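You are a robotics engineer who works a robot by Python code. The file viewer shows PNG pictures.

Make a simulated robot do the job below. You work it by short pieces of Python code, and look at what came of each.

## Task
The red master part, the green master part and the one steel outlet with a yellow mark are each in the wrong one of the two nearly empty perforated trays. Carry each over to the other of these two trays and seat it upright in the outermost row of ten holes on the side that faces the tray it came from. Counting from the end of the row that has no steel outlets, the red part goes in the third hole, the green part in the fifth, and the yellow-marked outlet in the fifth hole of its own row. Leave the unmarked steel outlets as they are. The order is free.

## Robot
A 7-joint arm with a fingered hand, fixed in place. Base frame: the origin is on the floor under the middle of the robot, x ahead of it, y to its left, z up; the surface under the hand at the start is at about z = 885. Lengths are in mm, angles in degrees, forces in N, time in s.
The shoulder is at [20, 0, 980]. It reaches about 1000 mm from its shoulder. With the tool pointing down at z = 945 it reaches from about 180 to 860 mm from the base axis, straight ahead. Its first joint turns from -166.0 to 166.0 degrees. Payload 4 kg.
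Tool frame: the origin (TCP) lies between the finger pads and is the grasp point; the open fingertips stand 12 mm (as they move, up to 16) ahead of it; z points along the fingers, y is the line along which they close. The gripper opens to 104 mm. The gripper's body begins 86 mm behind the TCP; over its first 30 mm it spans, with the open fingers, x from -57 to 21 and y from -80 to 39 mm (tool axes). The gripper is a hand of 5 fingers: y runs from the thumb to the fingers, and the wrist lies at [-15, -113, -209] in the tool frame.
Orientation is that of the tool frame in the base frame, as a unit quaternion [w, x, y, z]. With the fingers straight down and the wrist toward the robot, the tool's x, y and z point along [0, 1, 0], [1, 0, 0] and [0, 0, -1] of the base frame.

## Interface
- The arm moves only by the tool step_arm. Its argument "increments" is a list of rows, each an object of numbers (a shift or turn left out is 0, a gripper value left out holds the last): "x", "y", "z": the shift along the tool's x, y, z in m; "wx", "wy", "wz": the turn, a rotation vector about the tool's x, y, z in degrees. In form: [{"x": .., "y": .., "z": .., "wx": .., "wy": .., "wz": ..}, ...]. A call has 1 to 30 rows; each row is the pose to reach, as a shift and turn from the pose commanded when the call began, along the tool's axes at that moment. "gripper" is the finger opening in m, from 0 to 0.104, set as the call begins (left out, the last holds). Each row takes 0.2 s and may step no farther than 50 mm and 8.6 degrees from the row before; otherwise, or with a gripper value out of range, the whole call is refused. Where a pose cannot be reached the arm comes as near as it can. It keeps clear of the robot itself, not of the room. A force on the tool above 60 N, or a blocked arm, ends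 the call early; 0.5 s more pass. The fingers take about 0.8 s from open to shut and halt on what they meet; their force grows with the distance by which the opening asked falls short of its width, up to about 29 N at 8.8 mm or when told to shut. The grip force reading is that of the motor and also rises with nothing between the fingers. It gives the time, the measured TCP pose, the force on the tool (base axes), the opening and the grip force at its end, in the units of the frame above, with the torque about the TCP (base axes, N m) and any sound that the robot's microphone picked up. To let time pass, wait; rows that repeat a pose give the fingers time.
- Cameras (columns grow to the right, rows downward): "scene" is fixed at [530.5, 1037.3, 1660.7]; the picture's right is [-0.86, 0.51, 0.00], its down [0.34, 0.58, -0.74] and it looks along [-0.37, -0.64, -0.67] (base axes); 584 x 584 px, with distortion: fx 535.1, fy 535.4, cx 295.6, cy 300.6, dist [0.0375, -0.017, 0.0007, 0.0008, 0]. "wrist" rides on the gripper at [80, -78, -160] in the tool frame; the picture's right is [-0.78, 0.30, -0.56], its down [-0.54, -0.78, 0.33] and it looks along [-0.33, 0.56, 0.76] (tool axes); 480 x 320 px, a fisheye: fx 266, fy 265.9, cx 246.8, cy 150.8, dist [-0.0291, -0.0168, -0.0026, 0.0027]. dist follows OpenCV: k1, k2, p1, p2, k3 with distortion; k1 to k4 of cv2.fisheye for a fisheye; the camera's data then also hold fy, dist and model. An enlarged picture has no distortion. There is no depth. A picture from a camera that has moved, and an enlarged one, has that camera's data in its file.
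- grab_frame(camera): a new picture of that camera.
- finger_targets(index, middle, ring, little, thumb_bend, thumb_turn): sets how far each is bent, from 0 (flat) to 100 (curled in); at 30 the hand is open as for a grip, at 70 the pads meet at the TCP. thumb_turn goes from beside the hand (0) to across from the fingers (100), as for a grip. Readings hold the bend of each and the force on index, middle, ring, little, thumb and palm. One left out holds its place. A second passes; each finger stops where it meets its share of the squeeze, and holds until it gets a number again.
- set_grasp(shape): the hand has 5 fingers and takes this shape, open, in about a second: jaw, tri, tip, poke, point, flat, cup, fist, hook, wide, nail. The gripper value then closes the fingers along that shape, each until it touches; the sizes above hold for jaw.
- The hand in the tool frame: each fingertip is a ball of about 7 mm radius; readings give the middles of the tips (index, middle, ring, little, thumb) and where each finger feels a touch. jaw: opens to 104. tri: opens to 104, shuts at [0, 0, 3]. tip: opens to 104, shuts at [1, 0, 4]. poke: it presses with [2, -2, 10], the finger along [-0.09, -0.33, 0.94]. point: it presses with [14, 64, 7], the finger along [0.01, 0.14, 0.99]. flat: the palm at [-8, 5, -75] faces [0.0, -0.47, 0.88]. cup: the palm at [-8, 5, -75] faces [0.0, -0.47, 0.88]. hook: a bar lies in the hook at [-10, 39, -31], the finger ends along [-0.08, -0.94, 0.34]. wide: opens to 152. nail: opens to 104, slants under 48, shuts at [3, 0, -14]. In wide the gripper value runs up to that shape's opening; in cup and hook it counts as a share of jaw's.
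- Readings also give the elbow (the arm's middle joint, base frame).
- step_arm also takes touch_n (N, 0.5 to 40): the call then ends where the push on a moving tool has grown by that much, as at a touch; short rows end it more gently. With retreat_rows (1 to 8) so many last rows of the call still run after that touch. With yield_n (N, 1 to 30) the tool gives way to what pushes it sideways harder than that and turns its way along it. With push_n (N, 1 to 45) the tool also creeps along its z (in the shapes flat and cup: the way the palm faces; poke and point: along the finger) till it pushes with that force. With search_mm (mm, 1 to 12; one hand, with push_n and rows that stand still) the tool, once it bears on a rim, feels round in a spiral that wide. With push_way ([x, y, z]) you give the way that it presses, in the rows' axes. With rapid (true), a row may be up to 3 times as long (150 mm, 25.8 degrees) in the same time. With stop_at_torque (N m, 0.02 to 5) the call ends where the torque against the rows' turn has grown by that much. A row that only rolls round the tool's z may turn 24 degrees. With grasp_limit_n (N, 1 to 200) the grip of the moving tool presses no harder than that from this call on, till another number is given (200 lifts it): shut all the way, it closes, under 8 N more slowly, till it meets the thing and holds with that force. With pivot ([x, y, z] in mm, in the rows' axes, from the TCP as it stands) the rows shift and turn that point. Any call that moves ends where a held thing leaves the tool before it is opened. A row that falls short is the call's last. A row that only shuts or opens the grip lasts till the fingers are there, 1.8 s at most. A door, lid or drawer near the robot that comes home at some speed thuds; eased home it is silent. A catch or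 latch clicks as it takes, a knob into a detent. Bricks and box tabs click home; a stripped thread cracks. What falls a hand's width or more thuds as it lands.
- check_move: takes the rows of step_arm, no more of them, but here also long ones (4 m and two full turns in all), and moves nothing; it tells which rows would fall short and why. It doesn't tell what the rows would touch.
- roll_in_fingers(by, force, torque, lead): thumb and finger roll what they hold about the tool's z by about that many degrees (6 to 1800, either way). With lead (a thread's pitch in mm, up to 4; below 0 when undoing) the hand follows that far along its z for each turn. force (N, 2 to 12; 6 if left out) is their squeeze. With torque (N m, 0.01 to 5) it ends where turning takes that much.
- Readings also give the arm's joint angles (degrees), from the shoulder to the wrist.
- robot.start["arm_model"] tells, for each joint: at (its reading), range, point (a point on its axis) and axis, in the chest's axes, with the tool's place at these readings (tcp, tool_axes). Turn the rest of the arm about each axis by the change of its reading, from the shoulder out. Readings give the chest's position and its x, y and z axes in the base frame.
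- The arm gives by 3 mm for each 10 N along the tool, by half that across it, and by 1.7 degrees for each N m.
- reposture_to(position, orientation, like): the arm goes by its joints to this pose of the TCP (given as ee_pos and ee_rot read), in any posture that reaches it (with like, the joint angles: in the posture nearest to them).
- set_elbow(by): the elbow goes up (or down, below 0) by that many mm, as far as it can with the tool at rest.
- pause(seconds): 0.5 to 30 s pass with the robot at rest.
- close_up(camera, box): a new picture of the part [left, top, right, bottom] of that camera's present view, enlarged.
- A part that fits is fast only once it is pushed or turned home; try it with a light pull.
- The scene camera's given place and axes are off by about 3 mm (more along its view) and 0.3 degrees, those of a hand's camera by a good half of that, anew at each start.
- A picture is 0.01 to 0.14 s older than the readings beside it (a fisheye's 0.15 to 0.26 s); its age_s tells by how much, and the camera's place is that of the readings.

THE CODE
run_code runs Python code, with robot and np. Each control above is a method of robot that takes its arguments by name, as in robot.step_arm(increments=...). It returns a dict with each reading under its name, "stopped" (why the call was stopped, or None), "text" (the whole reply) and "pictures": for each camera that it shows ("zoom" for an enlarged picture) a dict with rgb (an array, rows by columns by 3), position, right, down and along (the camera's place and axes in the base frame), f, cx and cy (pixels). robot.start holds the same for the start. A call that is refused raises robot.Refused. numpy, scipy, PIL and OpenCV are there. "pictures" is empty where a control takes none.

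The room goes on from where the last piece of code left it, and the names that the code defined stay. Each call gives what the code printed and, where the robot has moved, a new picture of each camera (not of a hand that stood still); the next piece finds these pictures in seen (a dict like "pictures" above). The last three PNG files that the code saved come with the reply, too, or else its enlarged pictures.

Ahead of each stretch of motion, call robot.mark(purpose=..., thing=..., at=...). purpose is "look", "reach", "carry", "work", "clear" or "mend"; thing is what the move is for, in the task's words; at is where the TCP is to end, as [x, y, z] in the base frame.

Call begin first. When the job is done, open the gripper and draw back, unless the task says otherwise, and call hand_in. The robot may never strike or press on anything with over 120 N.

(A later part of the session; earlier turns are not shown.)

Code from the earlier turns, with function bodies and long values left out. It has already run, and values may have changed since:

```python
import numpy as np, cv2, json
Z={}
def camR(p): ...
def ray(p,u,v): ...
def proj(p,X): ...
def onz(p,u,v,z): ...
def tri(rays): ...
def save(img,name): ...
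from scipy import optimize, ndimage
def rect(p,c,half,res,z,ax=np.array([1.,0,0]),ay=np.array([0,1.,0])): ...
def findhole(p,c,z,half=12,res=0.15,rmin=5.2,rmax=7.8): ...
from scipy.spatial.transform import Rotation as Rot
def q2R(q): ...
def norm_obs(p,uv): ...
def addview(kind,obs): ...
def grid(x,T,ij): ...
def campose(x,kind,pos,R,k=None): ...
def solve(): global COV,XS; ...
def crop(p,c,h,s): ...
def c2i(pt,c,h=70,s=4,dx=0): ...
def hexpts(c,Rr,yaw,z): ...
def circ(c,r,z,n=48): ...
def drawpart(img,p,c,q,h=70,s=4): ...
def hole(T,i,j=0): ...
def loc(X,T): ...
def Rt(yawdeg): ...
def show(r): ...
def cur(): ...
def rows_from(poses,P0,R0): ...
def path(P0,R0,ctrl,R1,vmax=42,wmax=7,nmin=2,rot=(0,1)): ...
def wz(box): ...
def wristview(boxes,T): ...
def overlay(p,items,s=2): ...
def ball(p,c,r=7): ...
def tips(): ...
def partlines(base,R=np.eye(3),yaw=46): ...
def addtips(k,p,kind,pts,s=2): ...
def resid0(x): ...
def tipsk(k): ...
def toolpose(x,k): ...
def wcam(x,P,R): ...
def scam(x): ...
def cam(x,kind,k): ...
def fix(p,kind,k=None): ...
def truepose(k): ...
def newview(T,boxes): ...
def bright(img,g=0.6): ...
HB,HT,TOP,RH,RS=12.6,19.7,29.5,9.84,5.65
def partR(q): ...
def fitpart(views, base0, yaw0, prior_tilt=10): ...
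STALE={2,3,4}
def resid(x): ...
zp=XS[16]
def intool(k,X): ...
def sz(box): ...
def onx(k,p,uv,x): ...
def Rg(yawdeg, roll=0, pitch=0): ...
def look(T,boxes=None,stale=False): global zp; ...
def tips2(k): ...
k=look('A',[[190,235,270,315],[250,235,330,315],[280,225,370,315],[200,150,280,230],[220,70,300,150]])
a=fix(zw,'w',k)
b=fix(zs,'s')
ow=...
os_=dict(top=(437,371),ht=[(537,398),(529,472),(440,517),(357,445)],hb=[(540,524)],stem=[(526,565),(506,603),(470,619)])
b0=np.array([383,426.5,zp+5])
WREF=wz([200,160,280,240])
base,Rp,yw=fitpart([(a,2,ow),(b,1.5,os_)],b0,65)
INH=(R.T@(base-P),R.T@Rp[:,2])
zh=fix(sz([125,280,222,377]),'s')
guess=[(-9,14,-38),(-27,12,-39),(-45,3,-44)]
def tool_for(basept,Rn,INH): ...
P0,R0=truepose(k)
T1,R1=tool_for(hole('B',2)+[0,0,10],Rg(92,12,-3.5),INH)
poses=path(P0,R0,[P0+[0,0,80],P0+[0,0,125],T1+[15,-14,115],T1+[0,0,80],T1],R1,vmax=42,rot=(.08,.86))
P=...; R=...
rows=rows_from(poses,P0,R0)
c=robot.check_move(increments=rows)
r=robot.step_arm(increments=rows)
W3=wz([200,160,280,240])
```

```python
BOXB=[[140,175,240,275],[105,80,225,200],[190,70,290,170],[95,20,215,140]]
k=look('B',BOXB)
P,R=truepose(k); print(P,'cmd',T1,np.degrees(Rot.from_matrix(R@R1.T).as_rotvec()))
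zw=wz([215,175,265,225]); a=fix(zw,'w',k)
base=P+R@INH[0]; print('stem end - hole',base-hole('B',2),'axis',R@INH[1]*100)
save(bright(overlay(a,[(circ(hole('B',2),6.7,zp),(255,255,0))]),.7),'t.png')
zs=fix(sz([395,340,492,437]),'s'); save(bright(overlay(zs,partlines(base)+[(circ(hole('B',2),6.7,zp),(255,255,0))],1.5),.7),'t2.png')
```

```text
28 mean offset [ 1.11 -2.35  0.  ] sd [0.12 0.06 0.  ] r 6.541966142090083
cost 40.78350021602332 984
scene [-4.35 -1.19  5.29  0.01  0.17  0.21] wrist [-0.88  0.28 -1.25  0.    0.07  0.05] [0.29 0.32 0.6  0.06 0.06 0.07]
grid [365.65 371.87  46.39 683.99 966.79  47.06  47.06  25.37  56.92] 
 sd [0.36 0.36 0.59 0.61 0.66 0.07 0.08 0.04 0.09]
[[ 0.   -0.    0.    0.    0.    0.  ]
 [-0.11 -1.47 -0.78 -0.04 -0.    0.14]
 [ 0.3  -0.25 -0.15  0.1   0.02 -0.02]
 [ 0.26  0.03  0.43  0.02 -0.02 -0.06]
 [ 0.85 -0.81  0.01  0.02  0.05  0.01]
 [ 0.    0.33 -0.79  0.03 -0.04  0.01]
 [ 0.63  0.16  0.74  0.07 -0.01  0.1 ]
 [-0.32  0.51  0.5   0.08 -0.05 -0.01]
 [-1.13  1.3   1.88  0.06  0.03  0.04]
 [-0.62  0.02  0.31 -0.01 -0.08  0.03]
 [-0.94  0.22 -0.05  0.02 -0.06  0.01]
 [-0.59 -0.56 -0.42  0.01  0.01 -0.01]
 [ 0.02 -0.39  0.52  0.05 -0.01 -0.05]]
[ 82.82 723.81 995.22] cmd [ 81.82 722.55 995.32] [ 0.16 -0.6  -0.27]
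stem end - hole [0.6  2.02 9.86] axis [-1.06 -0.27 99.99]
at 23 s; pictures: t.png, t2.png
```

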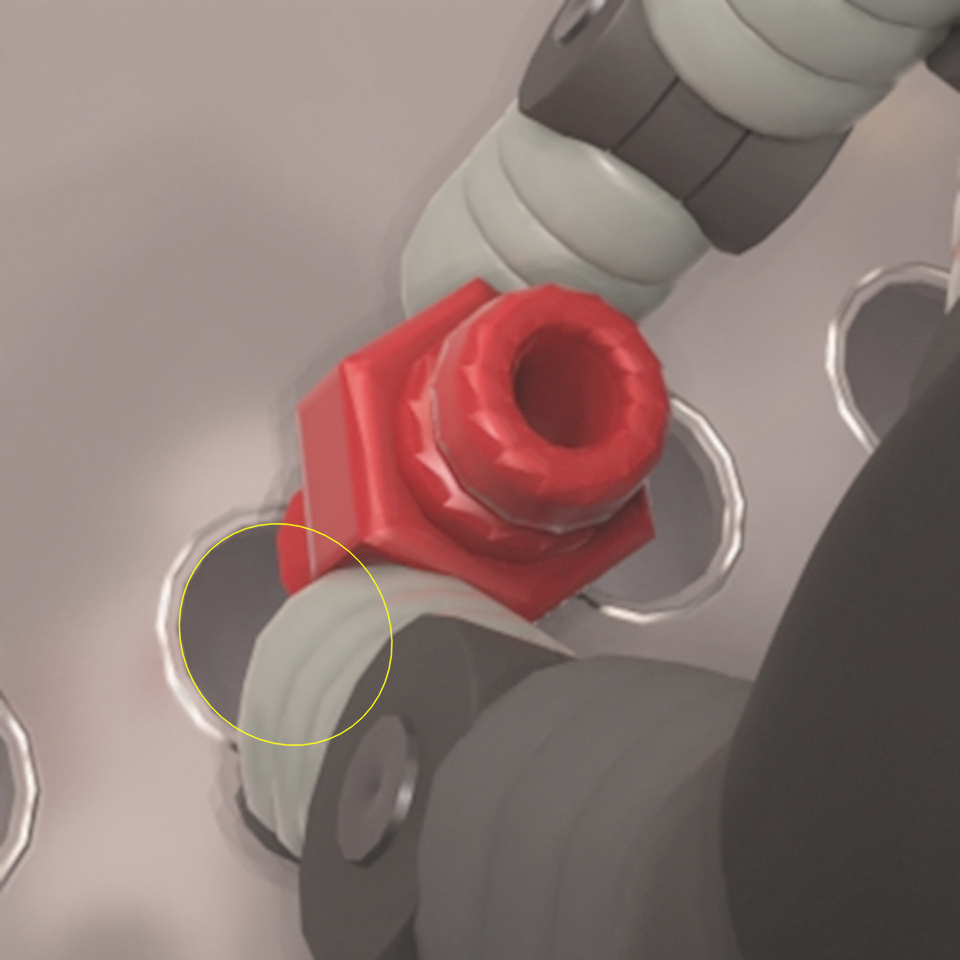

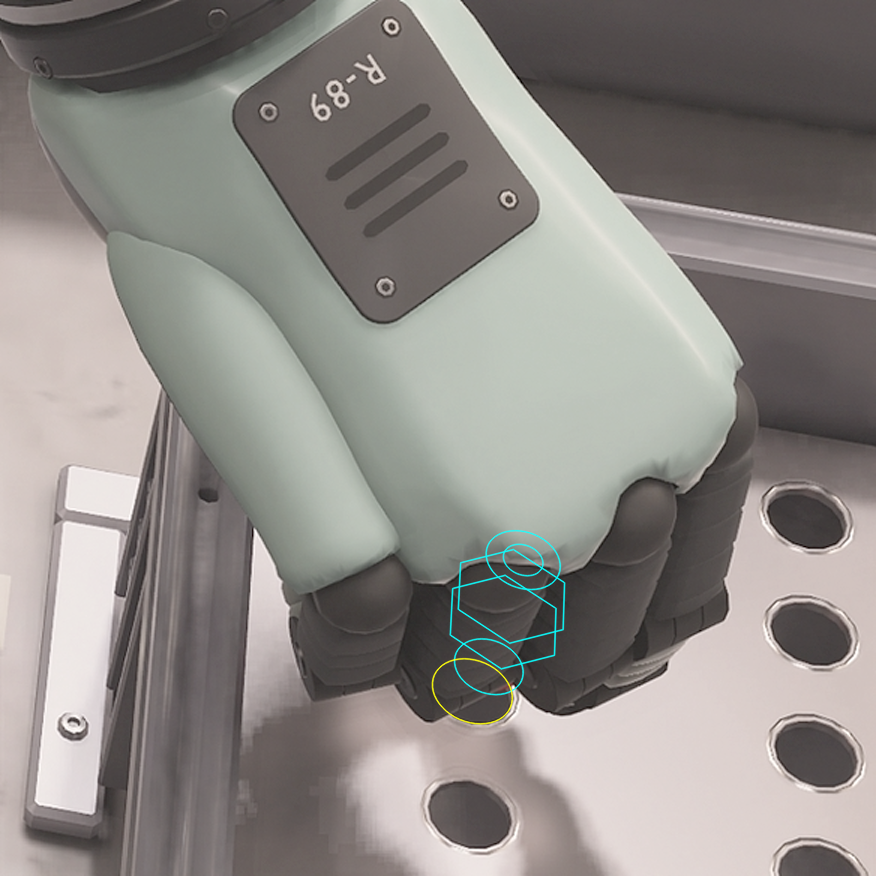

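```python
kA=11; wA=wz([215,175,265,225]); sA=sz([165,330,215,380])
def wfix(p,k): return fix(p,'w',k)
def inhand_stereo(kA,wA,ow,sA,os_,b0,y0):
    base,Rp,yw=fitpart([(fix(wA,'w',kA),2,ow),(fix(sA,'s'),1.5,os_)],b0,y0)
    P,R=truepose(kA); return R.T@(base-P),R.T@Rp[:,2]
def inhand_mono(k,w,o,I0,y0,sdepth=0.3,stilt=1.5):
    P,R=truepose(k); p=fix(w,'w',k); h0=P+R@(I0[0]+16*I0[1]); ax0=R@I0[1]; d=h0-p['position']; dist=np.linalg.norm(d); d/=dist
    def f(q):
        Rp=partR(q); base=q[:3]-Rp@[0,0,16.]; sc_=dist/p['f']/2
        r=[(q[:3]-h0)@d/sdepth*.25]+list(np.degrees(Rp[:2,2]-ax0[:2])/stilt*.25)
        Pj=lambda X:(proj(p,base+X@Rp.T)+.5)*2-.5
        r+=list((Pj(np.array([[0,0,TOP]]))[0]-o['top'])*sc_)
        for key,z in (('hb',HB),('ht',HT)):
            uv=Pj(hexpts((0,0),RH,q[5],z))
            for a_ in o.get(key,[]): dd=uv-a_; r+=list(dd[np.argmin(np.linalg.norm(dd,axis=1))]*sc_)
        hull=cv2.convexHull(np.r_[Pj(circ((0,0),RS,0.3,120)),Pj(circ((0,0),RS,HB,120))].astype(np.float32))
        for a_ in o.get('stem',[]): r.append(cv2.pointPolygonTest(hull,(float(a_[0]),float(a_[1])),True)*sc_)
        return np.array(r)
    s=optimize.least_squares(f,np.r_[h0,0.1,0.1,y0],jac=lambda q:np.array([(f(q+e)-f(q-e))/0.04 for e in np.eye(6)*0.02]).T)
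    Rp=partR(s.x); base=s.x[:3]-Rp@[0,0,16.]; print('mono',s.x,'rms',np.sqrt(np.mean(s.fun**2)))
    return (R.T@(base-P),R.T@Rp[:,2]),base,Rp,s.x[5]
I0=inhand_stereo(kA,wA,ow,sA,os_,b0,65); print(I0)
owB=dict(top=(567,385),hb=[(297,412),(311,577)],ht=[(343,363),(477,278),(654,535),(533,622),(362,552)],stem=[(277,540),(282,578),(290,500)])
INH,base,Rp,yw=inhand_mono(k,zw,owB,I0,64.4+57); print(INH,'stem end - hole',base-hole('B',2),'axis',Rp[:,2]*100)
a=fix(zw,'w',k); save(bright(overlay(a,partlines(base,Rp,yw)+[(circ(hole('B',2),6.7,zp),(255,255,0))]),.7),'t.png')
```

```text
fit [382.97 426.2  988.16  -0.17  -1.    64.38] sd [0.08 0.08 0.12 0.48 0.46 0.53] rms 0.22225147749321936 base [383.25 426.15 972.17]
(array([-2.61, -1.35, 18.43]), array([ 0.22,  0.04, -0.98]))
mono [ 81.87 723.13 992.61   0.08   0.11 119.29] rms 0.22661577798205687
(array([-2.83, -1.46, 18.37]), array([ 0.2 ,  0.04, -0.98])) stem end - hole [0.88 2.02 9.82] axis [  0.2   -0.14 100.  ]
at 23 s; pictures: t.png
```

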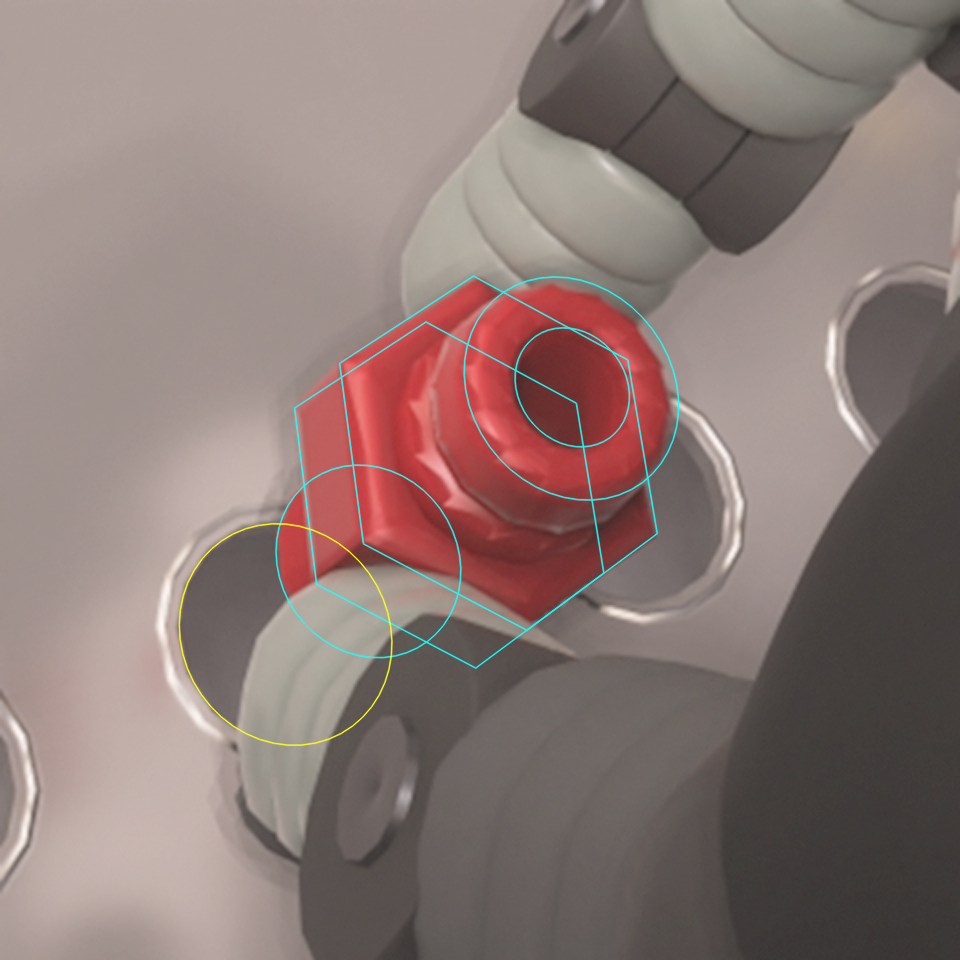

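```python
P0,R0=truepose(k)
T2=P0+(hole('B',2)+[0,0,2.0]-base)
poses=[(P0+(T2-P0)*np.array([s1,s1,s2]),R0) for s1,s2 in ((.6,.4),(1,.85),(1,1),(1,1))]
robot.mark(purpose='carry',thing='red master part',at=[float(v) for v in T2])
r=robot.step_arm(increments=rows_from(poses,P0,R0)); show(r)
Pprev=P0.copy(); kprev=k; zprev=zw
k=look('B',BOXB); P,R=truepose(k); print('moved',P-truepose(kprev)[0],'asked',T2-P0)
zw=wz([215,175,265,225]); a=fix(zw,'w',k)
INH,_,_,_=inhand_mono(kprev,zprev,owB,inhand_stereo(kA,wA,ow,sA,os_,b0,65),121)
base=P+R@INH[0]; ax=R@INH[1]; print('stem end - hole',base-hole('B',2),ax*100)
def Rax(ax): v=np.cross([0,0,1.],ax); return Rot.from_rotvec(v).as_matrix()
save(bright(overlay(a,partlines(base,Rax(ax),yw)+[(circ(hole('B',2),6.7,zp),(255,255,0))]),.7),'t.png')
```

```text
stopped None
time_s 23.5
ee_pos [82.6, 720.5, 986.4]
ee_rot [-0.104, -0.018, 0.994, 0.021]
contact_force [-0.1, -0.4, 0.0]
ft_torque [-0.01, 0.04, -0.02]
finger_gap 13.1
gripper_force 7.9
bend [65.0, 100.0, 100.0, 100.0, 64.0, 100.0]
finger forces [7.1, 0.1, 0.0, 0.1, 7.1, 0.1]
fingertips [[1.7, 12.0, 3.5], [-7.7, -1.8, -57.6], [-25.0, -4.8, -65.0], [-36.7, -5.2, -71.5], [-0.4, -14.9, 2.7]]
joint angles [74.2, -50.7, 123.6, 63.3, 75.4, 59.8, -42.1]
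elbow [-61.1, 284.3, 1220.1]
* touch [[0.2, 8.0, 4.6], None, None, None, [-0.2, -10.1, 2.4]]
* joints allow a turn about the tool's z of [100.0, -70.0]
24 mean offset [-0.13 -1.69  0.  ] sd [0.24 0.4  0.  ] r 6.5135485896348655
cost 44.64092195901283 1068
scene [-4.28 -1.13  5.8   0.01  0.18  0.23] wrist [-0.86  0.31 -1.15 -0.    0.07  0.07] [0.28 0.31 0.57 0.06 0.06 0.06]
grid [365.71 371.82  46.46 683.7  966.67  47.08  47.08  25.36  56.9 ] 
 sd [0.35 0.35 0.48 0.52 0.65 0.07 0.07 0.03 0.08]
[[ 0.    0.    0.    0.    0.    0.  ]
 [-0.03 -1.51 -0.98 -0.04 -0.    0.14]
 [ 0.32 -0.2  -0.21  0.1   0.02 -0.01]
 [ 0.27  0.07  0.39  0.02 -0.02 -0.06]
 [ 0.85 -0.81  0.01  0.02  0.05  0.01]
 [-0.02  0.32 -0.91  0.03 -0.04  0.01]
 [ 0.62  0.08  0.6   0.07 -0.01  0.1 ]
 [-0.33  0.45  0.39  0.08 -0.05 -0.01]
 [-1.14  1.24  1.78  0.05  0.03  0.04]
 [-0.62  0.02  0.31 -0.01 -0.08  0.03]
 [-0.95  0.16 -0.15  0.01 -0.05  0.01]
 [-0.6  -0.62 -0.52  0.01  0.02 -0.01]
 [ 0.05 -0.71  0.4   0.04 -0.01 -0.05]
 [-0.4   0.96  1.35  0.09  0.01 -0.05]]
moved [-0.64 -2.03 -7.34] asked [-0.88 -2.02 -7.82]
fit [383.   426.14 988.05  -0.18  -1.    64.38] sd [0.08 0.08 0.12 0.48 0.46 0.53] rms 0.22183193201898424 base [383.28 426.09 972.05]
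mono [ 81.91 722.84 992.48   0.08   0.1  119.31] rms 0.22704487318930305
stem end - hole [ 0.26 -0.    2.46] [  0.12  -0.17 100.  ]
at 23 s; pictures: scene, wrist, t.png
```

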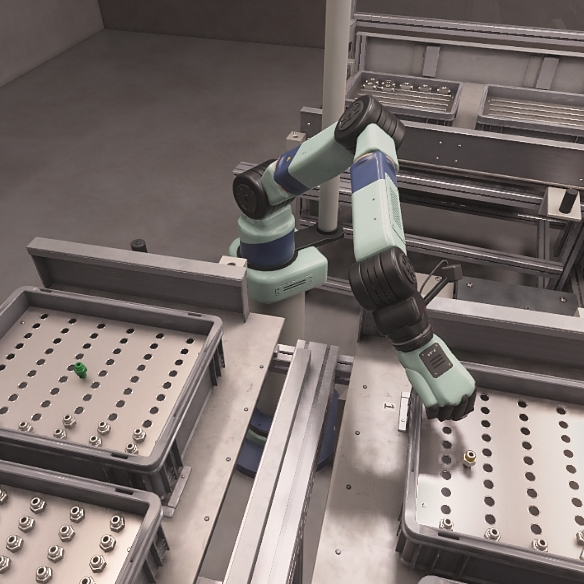

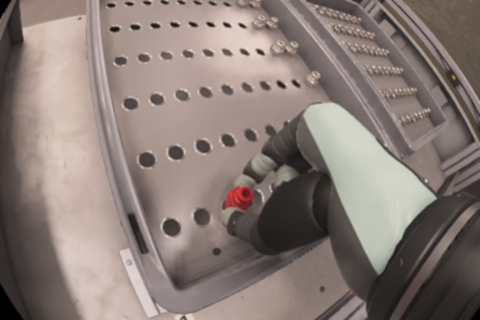

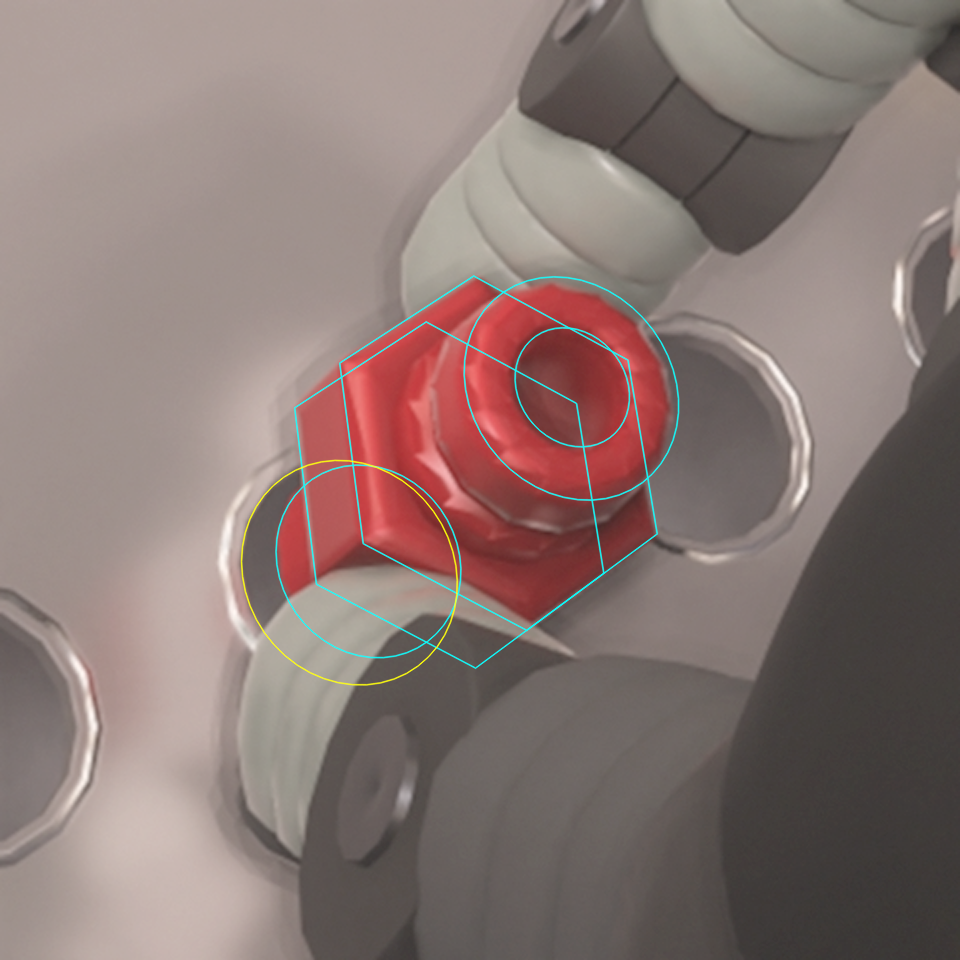

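```python
P0,R0=truepose(k)
T3=P0+np.array([-0.2,0,-9.2])
poses=[(P0+(T3-P0)*np.array([min(1,3*s),min(1,3*s),s]),R0) for s in np.linspace(0,1,7)[1:]]
robot.mark(purpose='carry',thing='red master part',at=[float(v) for v in T3])
r=robot.step_arm(increments=rows_from(poses,P0,R0),touch_n=2.5); show(r)
zw=wz([215,175,265,225]); a=fix(zw,'w')
save(bright(overlay(zw,[]),.7),'t.png')
```

```text
stopped stopped in row 6: the force on the tool changed by as much as was asked; the commanded pose now lies on the row's line, as far along as the tool got
time_s 25.3
ee_pos [80.9, 721.1, 980.7]
ee_rot [-0.104, -0.018, 0.994, 0.021]
contact_force [-0.1, 0.0, -0.4]
ft_torque [-0.01, 0.0, 0.0]
finger_gap 13.1
gripper_force 7.9
bend [65.0, 100.0, 100.0, 100.0, 64.0, 100.0]
finger forces [7.4, 0.0, 0.1, 0.1, 8.0, 0.0]
fingertips [[1.7, 12.0, 3.5], [-7.7, -1.8, -57.6], [-25.0, -4.8, -65.0], [-36.7, -5.2, -71.5], [-0.4, -14.9, 2.7]]
joint angles [74.0, -51.0, 123.8, 64.1, 75.9, 59.1, -42.8]
elbow [-62.3, 284.1, 1219.8]
* touch [[0.6, 8.1, 4.6], None, None, None, [-1.2, -9.7, 2.8]]
* joints allow a turn about the tool's z of [100.0, -70.0]
* stopped in row 6 the force on the tool changed by as much as was asked; the commanded pose now lies on the row's line, as far along as the tool got
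at 25 s; pictures: scene, wrist, t.png
```

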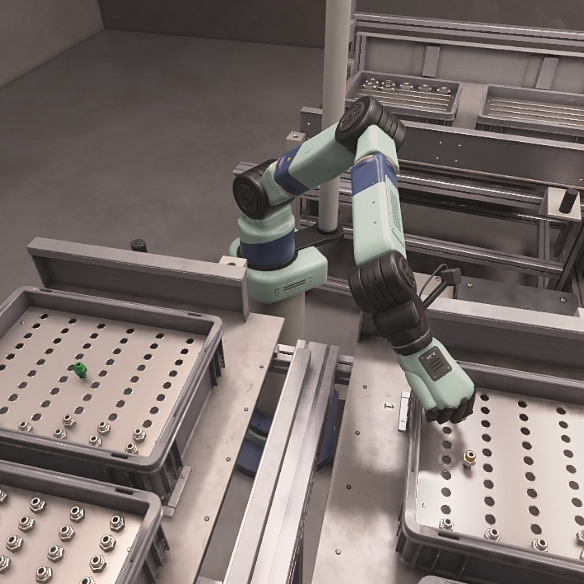

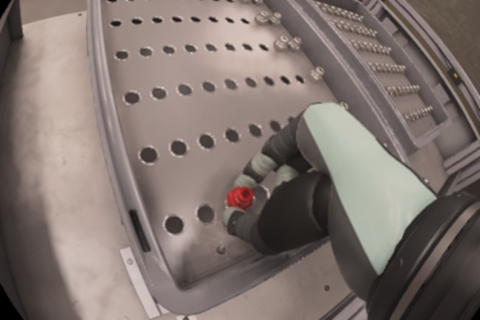

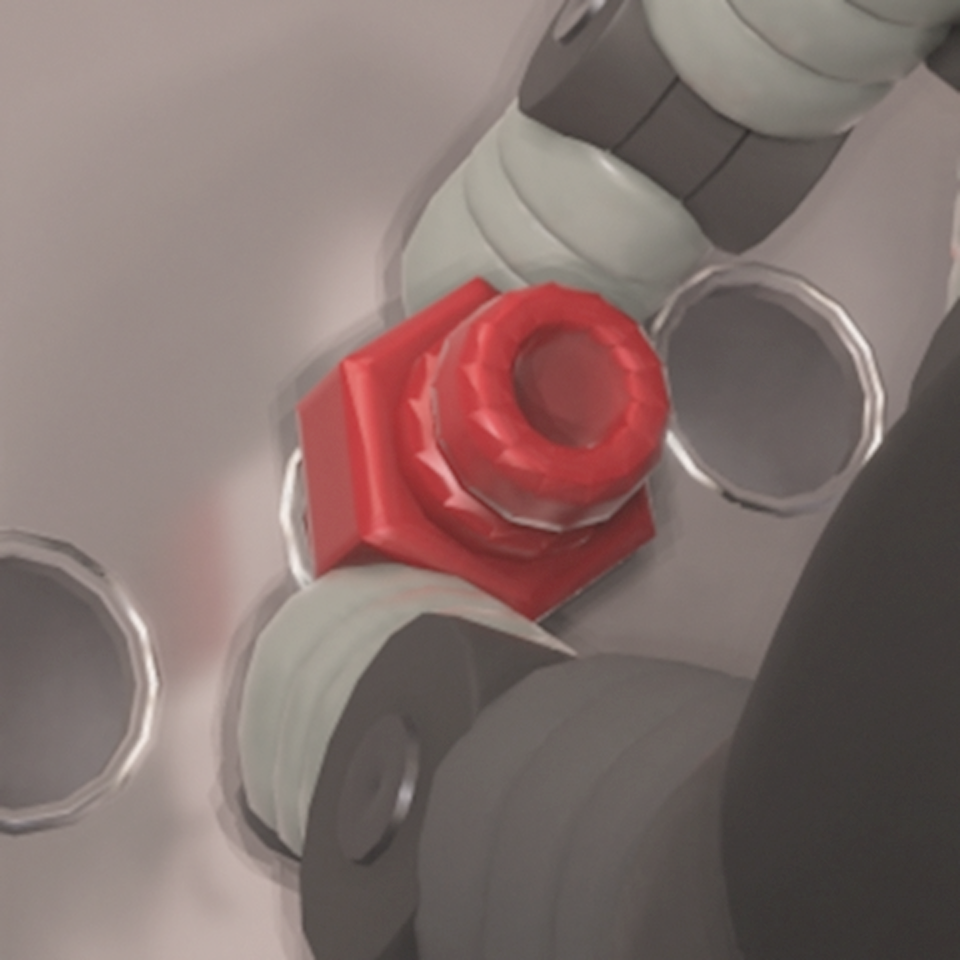

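```python
kprev2=k
k=look('B',BOXB); P,R=truepose(k); print('moved',P-truepose(kprev2)[0])
base=P+R@INH[0]; print('stem end - hole',base-hole('B',2),R@INH[1]*100,'tips over plate',[t[2]-zp for t in tips2(k)])
zs=fix(sz([395,345,492,442]),'s'); save(bright(overlay(zs,[],1.5),.7),'t2.png')
```

```text
24 mean offset [-0.24  1.49  0.  ] sd [0.44 0.5  0.  ] r 6.615976819751118
cost 48.542779711897516 1152
scene [-4.16 -1.26  5.7   0.01  0.19  0.23] wrist [-0.9   0.34 -1.12 -0.01  0.07  0.08] [0.27 0.3  0.56 0.05 0.05 0.06]
grid [365.7  371.83  46.4  683.69 966.79  47.09  47.09  25.36  56.9 ] 
 sd [0.35 0.35 0.43 0.47 0.64 0.06 0.06 0.03 0.07]
[[-0.   -0.   -0.    0.    0.    0.  ]
 [-0.04 -1.47 -0.83 -0.03 -0.    0.14]
 [ 0.31 -0.24 -0.16  0.1   0.02 -0.02]
 [ 0.27  0.04  0.43  0.02 -0.02 -0.06]
 [ 0.85 -0.81  0.01  0.02  0.05  0.01]
 [-0.02  0.37 -0.75  0.03 -0.04  0.01]
 [ 0.6   0.11  0.72  0.08 -0.    0.1 ]
 [-0.35  0.48  0.51  0.08 -0.05 -0.01]
 [-1.15  1.27  1.91  0.05  0.03  0.04]
 [-0.62  0.02  0.31 -0.01 -0.08  0.03]
 [-0.97  0.19 -0.02  0.01 -0.06  0.02]
 [-0.62 -0.59 -0.39  0.01  0.01 -0.01]
 [-0.03 -0.72  0.55  0.04  0.   -0.04]
 [-0.48  0.95  1.5   0.09  0.02 -0.04]
 [ 0.57 -0.15 -1.01  0.02 -0.01  0.04]]
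moved [-0.66 -0.5  -8.22]
stem end - hole [-0.41 -0.53 -5.73] [  0.11   0.01 100.  ] tips over plate [np.float64(10.34019216912327), np.float64(9.52959333154115)]
at 25 s; pictures: t2.png
```

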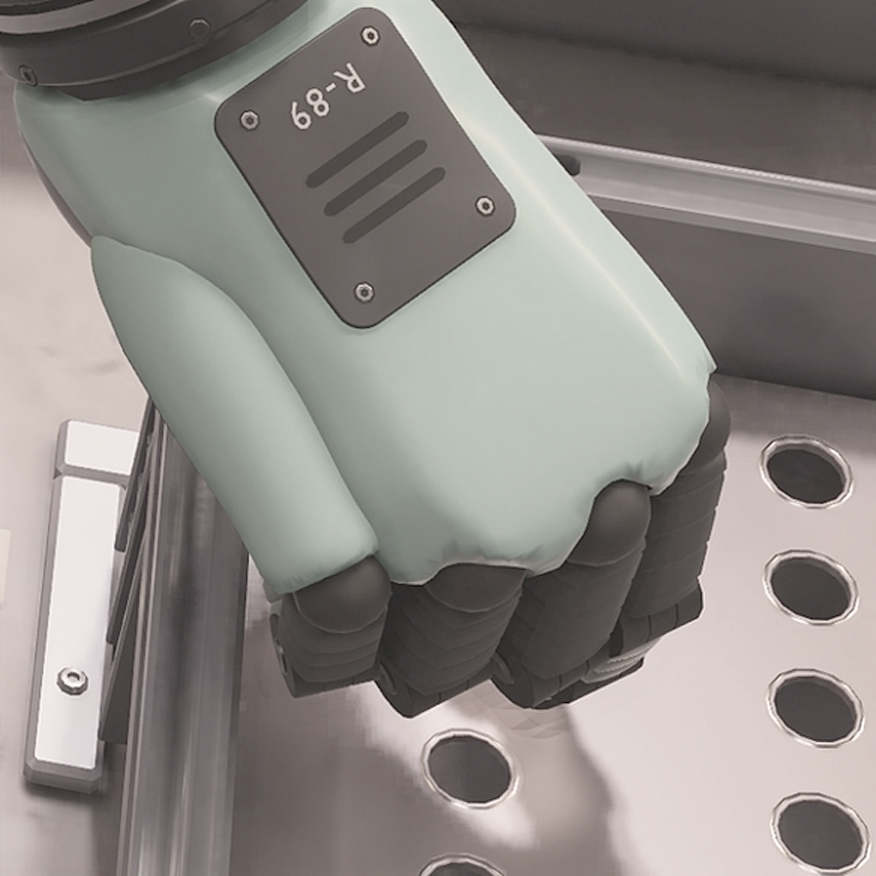

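```python
P0,R0=truepose(k)
robot.mark(purpose='clear',thing='red master part',at=[float(v) for v in P0+[0,0,0.5]])
r=robot.step_arm(increments=rows_from([(P0+[0,0,0.5],R0)]*2,P0,R0),gripper=0.026); show(r)
zw=wz([200,160,280,240]); a=fix(zw,'w',k)
save(bright(overlay(a,partlines(hole('B',2)-[0,0,HB+0.5],yaw=yw)[:2]+partlines(hole('B',2)-[0,0,HB+0.5],yaw=yw)[3:]),.7),'t.png')
```

```text
stopped None
time_s 26.9
ee_pos [82.2, 721.4, 980.4]
ee_rot [-0.104, -0.018, 0.994, 0.021]
contact_force [0.5, -1.1, 0.5]
ft_torque [-0.01, -0.01, -0.01]
finger_gap 27.0
gripper_force 0.1
bend [59.0, 94.0, 96.0, 96.0, 59.0, 100.0]
finger forces [0.0, 0.1, 0.0, 0.0, 0.0, 0.1]
fingertips [[0.2, 18.8, 3.9], [-9.0, -2.7, -48.0], [-24.7, -6.7, -57.5], [-37.1, -7.9, -61.8], [-0.8, -21.3, 2.7]]
joint angles [74.1, -51.0, 123.8, 63.8, 75.9, 59.2, -42.7]
elbow [-62.3, 284.1, 1219.8]
* joints allow a turn about the tool's z of [100.0, -70.0]
at 27 s; pictures: scene, wrist, t.png
```

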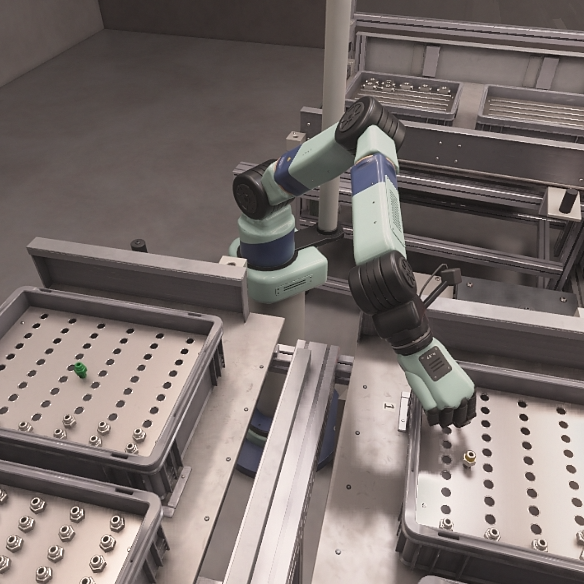

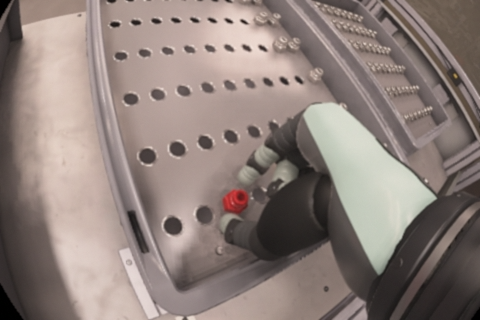

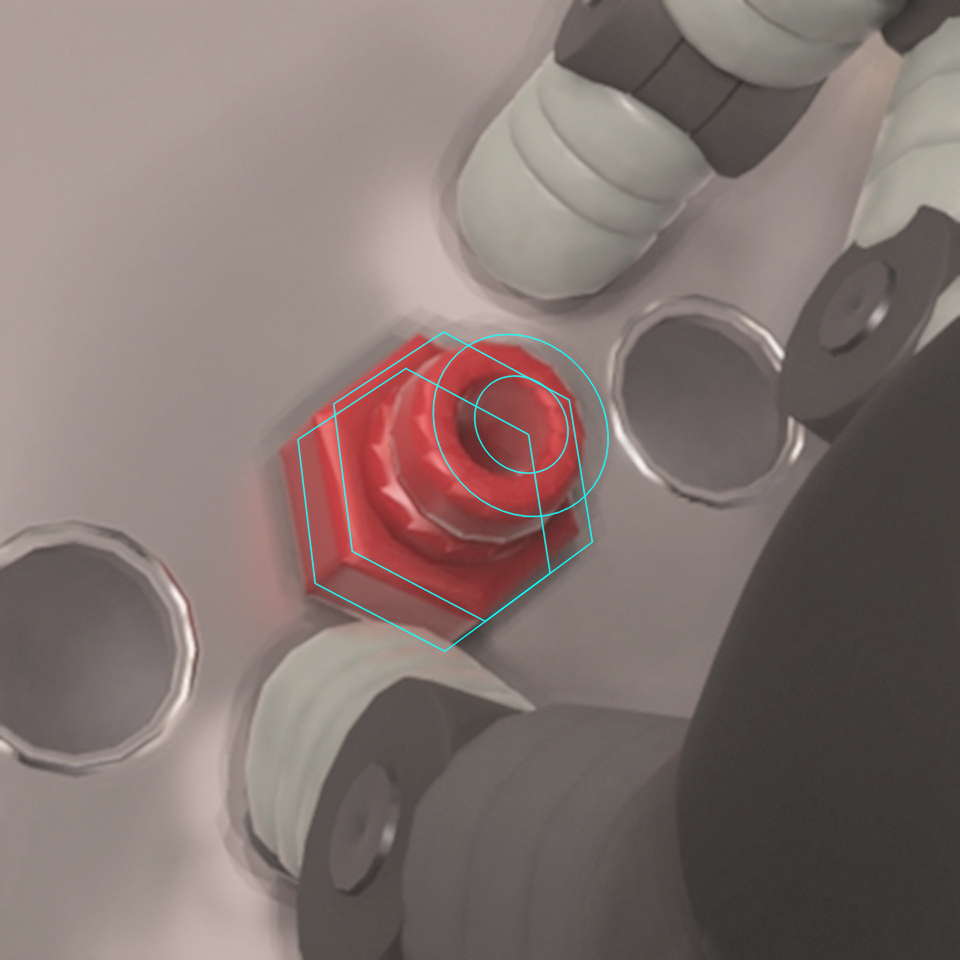

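```python
pyf=fix(Z['y'],'s')
oy=dict(top=c2i((1450,145),(266,300),dx=1120),hb=[c2i(q,(266,300),dx=1120) for q in [(1391,451),(1535,412),(1236,345)]],ht=[c2i(q,(266,300),dx=1120) for q in [(1410,385),(1563,345),(1262,283)]])
def standing(p,o,y0):
    t=onz(p,*o['top'],zp+TOP)
    def f(q):
        r=list(proj(p,[q[0],q[1],zp+TOP])[0]-o['top'])
        for key,z in (('hb',HB),('ht',HT)):
            uv=proj(p,hexpts(q[:2],RH,q[2],zp+z))
            for a_ in o[key]: d=uv-a_; r+=list(d[np.argmin(np.linalg.norm(d,axis=1))])
        return np.array(r)
    s=optimize.least_squares(f,[t[0],t[1],y0]); return np.r_[s.x[:2],zp],s.x[2]
yel,yy=standing(pyf,oy,46); print(yel,yy,loc(yel,'B'))
PIN=np.array([0.5,-0.9,3.2]); RG=Rg(76,0,-2)
P0,R0=truepose(k); P0=P0+[0,0,0.5]
T1=yel+[0,0,17+24]-RG@PIN
poses=path(P0,R0,[P0+[0,0,45],P0+[0,0,62],T1+[0,0,35],T1],RG,vmax=26,rot=(.15,.9)); poses.append(poses[-1])
for P,R in poses: print(np.round(loc(P+R@np.array([0.2,18.8,3.9]),'B')),np.round(loc(P+R@np.array([-0.8,-21.3,2.7]),'B')))
robot.mark(purpose='reach',thing='yellow-marked steel outlet',at=[float(v) for v in T1])
r=robot.step_arm(increments=rows_from(poses,P0,R0)); show(r)
```

```text
[114.23 797.81 966.79] 46.03417569802872 [129.74  28.16   0.  ]
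[64. 14. 16.] [ 36. -15.  15.]
[65. 14. 31.] [ 37. -15.  31.]
[72. 15. 51.] [ 43. -12.  51.]
[93. 21. 64.] [62. -4. 63.]
[117.  28.  65.] [84.  5. 65.]
[137.  34.  58.] [103.  13.  58.]
[146.  37.  47.] [112.  17.  46.]
[147.  37.  41.] [113.  17.  41.]
[147.  37.  41.] [113.  17.  41.]
stopped None
time_s 29.1
ee_pos [114.6, 798.5, 1012.4]
ee_rot [-0.003, 0.121, 0.993, 0.016]
contact_force [-0.1, -0.3, 0.0]
ft_torque [0.02, 0.04, -0.02]
finger_gap 26.7
gripper_force 0.0
bend [59.0, 93.0, 95.0, 96.0, 59.0, 100.0]
finger forces [0.0, 0.0, 0.1, 0.0, 0.0, 0.0]
fingertips [[0.2, 18.8, 3.9], [-9.0, -2.7, -48.0], [-25.0, -7.3, -56.0], [-37.1, -7.9, -61.8], [-0.8, -21.3, 2.7]]
joint angles [79.3, -63.2, 111.6, 35.8, 64.3, 61.6, -10.0]
elbow [-39.4, 334.0, 1151.3]
* joints allow a turn about the tool's z of [40.0, -40.0]
at 29 s; pictures: scene, wrist
```

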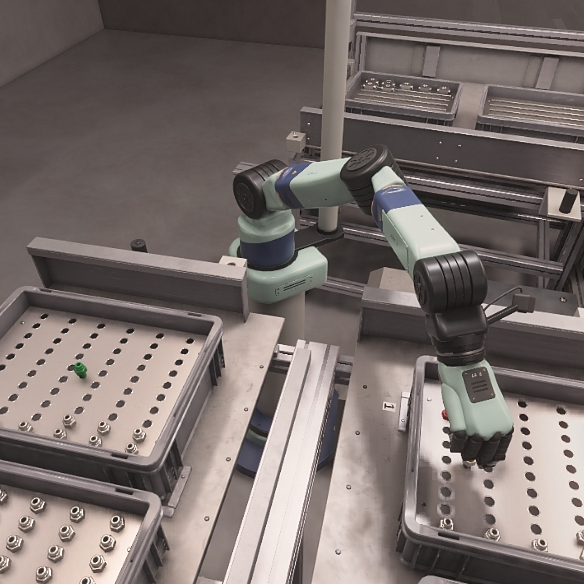

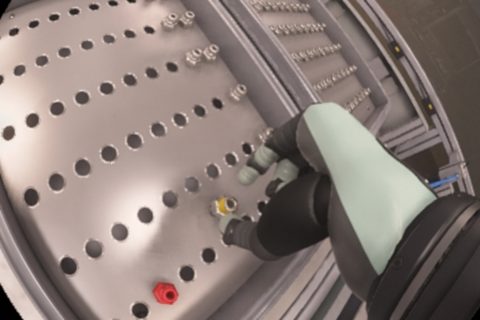

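```python
import io,contextlib
def quiet(f,*a,**kw):
    with contextlib.redirect_stdout(io.StringIO()) as s: v=f(*a,**kw)
    t=s.getvalue().splitlines(); print('\n'.join(t[:4])); return v
BOXY=[[50,175,170,295],[120,140,240,260],[100,80,220,200],[20,90,140,210]]
k=quiet(look,'B',BOXY); P,R=truepose(k); print(P,'cmd',T1,np.degrees(Rot.from_matrix(R@RG.T).as_rotvec()))
yel,yy=standing(fix(Z['y'],'s'),oy,46); print(yel,'pinch point in tool',intool(k,yel+[0,0,17]))
zw=wz([190,160,270,240]); a=fix(zw,'w',k)
save(bright(overlay(a,partlines(yel,yaw=yy)+[(ball(a,t),(255,255,0)) for t in tips2(k)]),.8),'t.png')
```

```text
20 mean offset [-0.86 -0.42  0.  ] sd [0.09 0.1  0.  ] r 6.593406802155535
cost 50.623758073327124 1224
scene [-4.06 -1.33  5.71  0.02  0.19  0.24] wrist [-0.93  0.35 -1.1  -0.01  0.06  0.09] [0.26 0.29 0.56 0.05 0.05 0.06]
grid [365.71 371.82  46.36 683.64 966.77  47.1   47.1   25.36  56.9 ] 
[ 114.47  798.59 1012.1 ] cmd [ 114.91  798.45 1011.02] [-0.06  0.5   0.06]
[114.17 797.77 966.77] pinch point in tool [-0.13 -1.77 28.28]
at 29 s; pictures: t.png
```

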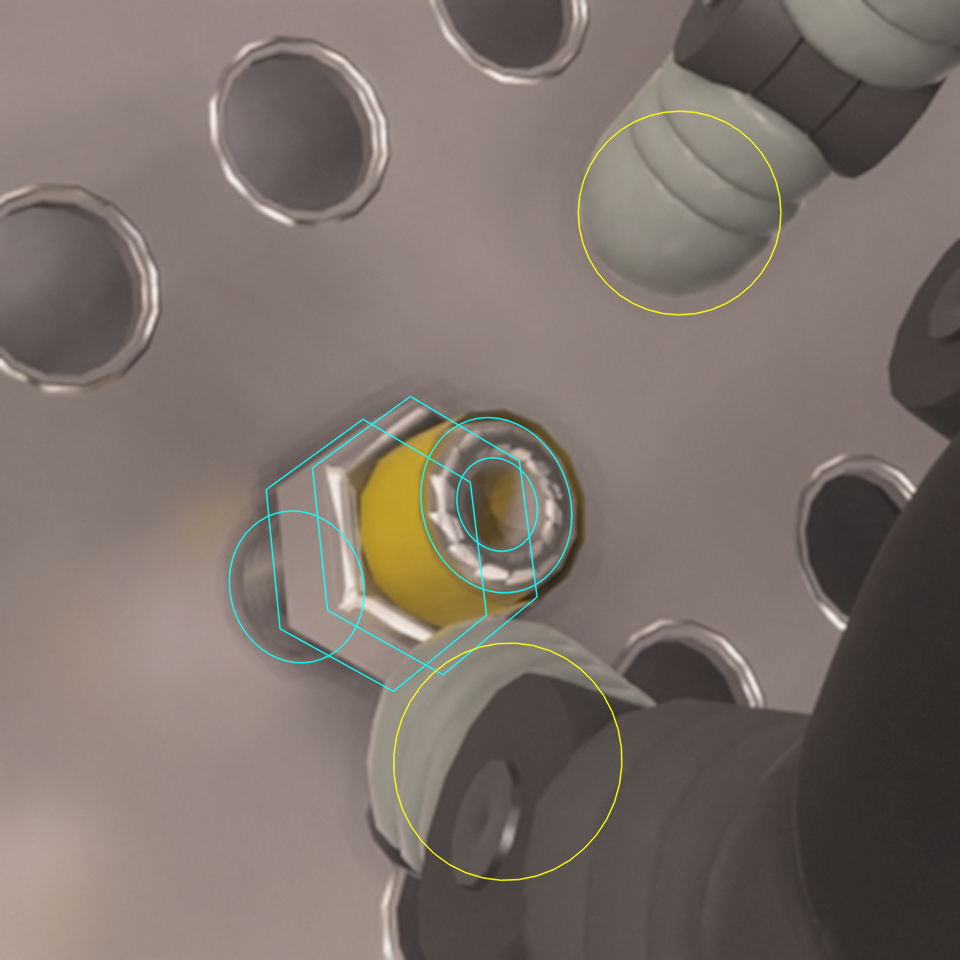

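```python
P0,R0=truepose(k); P0=P0-[0,0,0.3]
T2=yel+[0,0,17]-R0@PIN
poses=path(P0,R0,[T2],R0,vmax=10,nmin=4); poses.append(poses[-1])
robot.mark(purpose='reach',thing='yellow-marked steel outlet',at=[float(v) for v in T2])
r=robot.step_arm(increments=rows_from(poses,P0,R0)); show(r)
k=quiet(look,'B',BOXY); P,R=truepose(k); print(P,'cmd',T2)
yel,yy=standing(fix(Z['y'],'s'),oy,46); print(yel,'pinch point in tool',intool(k,yel+[0,0,17]))
zw=wz([200,160,280,240]); a=fix(zw,'w',k)
save(bright(overlay(a,partlines(yel,yaw=yy)+[(ball(a,t),(255,255,0)) for t in tips2(k)]),.8),'t.png')
```

```text
stopped None
time_s 30.2
ee_pos [116.4, 799.1, 984.4]
ee_rot [-0.004, 0.12, 0.993, 0.017]
contact_force [0.9, -0.3, -0.7]
ft_torque [-0.02, -0.01, -0.01]
finger_gap 26.7
gripper_force 0.1
bend [59.0, 93.0, 95.0, 96.0, 59.0, 100.0]
finger forces [0.0, 0.0, 0.0, 0.1, 0.0, 0.0]
fingertips [[0.2, 18.8, 3.9], [-9.0, -2.7, -48.0], [-25.0, -7.3, -56.0], [-37.1, -7.9, -61.8], [-0.8, -21.3, 2.7]]
joint angles [78.0, -64.2, 112.3, 39.4, 65.2, 58.8, -12.1]
elbow [-52.9, 332.8, 1146.9]
* joints allow a turn about the tool's z of [50.0, -50.0]
16 mean offset [-0.36  1.34  0.  ] sd [0.15 0.16 0.  ] r 6.5842984199333
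cost 59.22955964498316 1284
scene [-4.27 -1.16  5.28  0.02  0.18  0.22] wrist [-0.94  0.33 -1.12  0.    0.04  0.07] [0.26 0.29 0.56 0.05 0.05 0.06]
grid [365.74 371.75  46.32 683.9  966.49  47.07  47.08  25.37  56.94] 
[115.96 798.53 987.36] cmd [114.87 798.42 987.  ]
[114.21 798.07 966.49] pinch point in tool [ 1.55 -0.99  3.85]
at 30 s; pictures: scene, wrist, t.png
```

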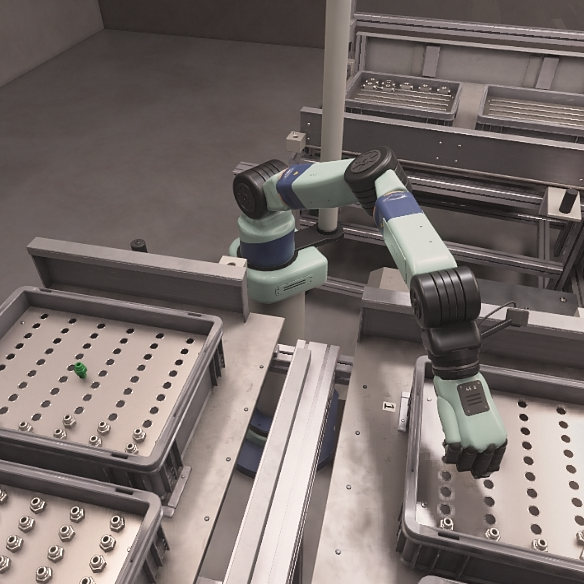

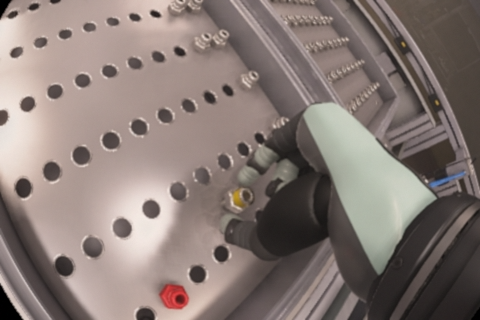

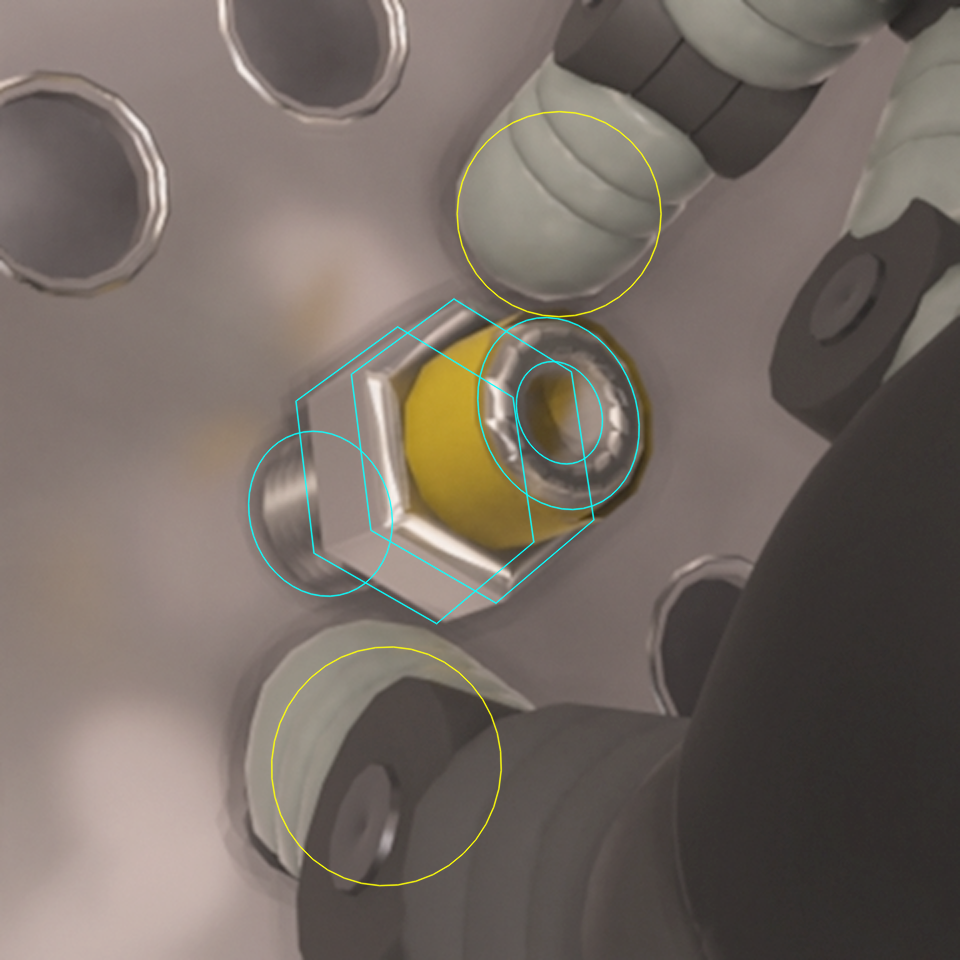

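```python
r=robot.step_arm(increments=[dict(x=0.0)],gripper=0.0,grasp_limit_n=7.9); show(r)
STALE.add(k)
k=quiet(look,'B',BOXY); P,R=truepose(k); print(P,'pinch point in tool',intool(k,yel+[0,0,17]))
zw=wz([215,175,265,225]); a=fix(zw,'w',k)
save(bright(overlay(a,partlines(yel,yaw=yy)),.8),'t.png')
```

```text
stopped None
time_s 31.8
ee_pos [116.4, 798.8, 984.6]
ee_rot [-0.003, 0.12, 0.993, 0.017]
contact_force [-0.3, 0.1, -0.4]
ft_torque [-0.04, -0.02, -0.02]
finger_gap 11.7
gripper_force 7.6
bend [66.0, 97.0, 99.0, 100.0, 64.0, 100.0]
finger forces [7.7, 0.1, 0.1, 0.1, 7.6, 0.0]
fingertips [[0.8, 11.1, 3.6], [-7.7, -2.9, -52.8], [-25.1, -6.9, -60.7], [-36.3, -6.6, -67.2], [-0.4, -16.5, 3.8]]
joint angles [77.9, -64.1, 112.2, 39.5, 65.2, 58.8, -12.1]
elbow [-51.5, 337.0, 1146.9]
* mean force [-0.17, 0.02, 0.16]
* touch [[1.0, 7.3, 3.7], None, None, None, [0.2, -9.9, 3.2]]
* joints allow a turn about the tool's z of [50.0, -50.0]
17 mean offset [-0.25  1.45  0.  ] sd [0.21 0.18 0.  ] r 6.644596562147889
cost 58.51636540143581 1299
scene [-4.21 -1.24  5.38  0.02  0.18  0.22] wrist [-0.95  0.33 -1.12  0.    0.05  0.07] [0.26 0.29 0.56 0.05 0.05 0.06]
grid [365.72 371.79  46.34 683.84 966.63  47.08  47.08  25.37  56.93] 
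[115.94 798.39 986.58] pinch point in tool [ 1.57 -0.82  3.08]
at 32 s; pictures: scene, wrist, t.png
```

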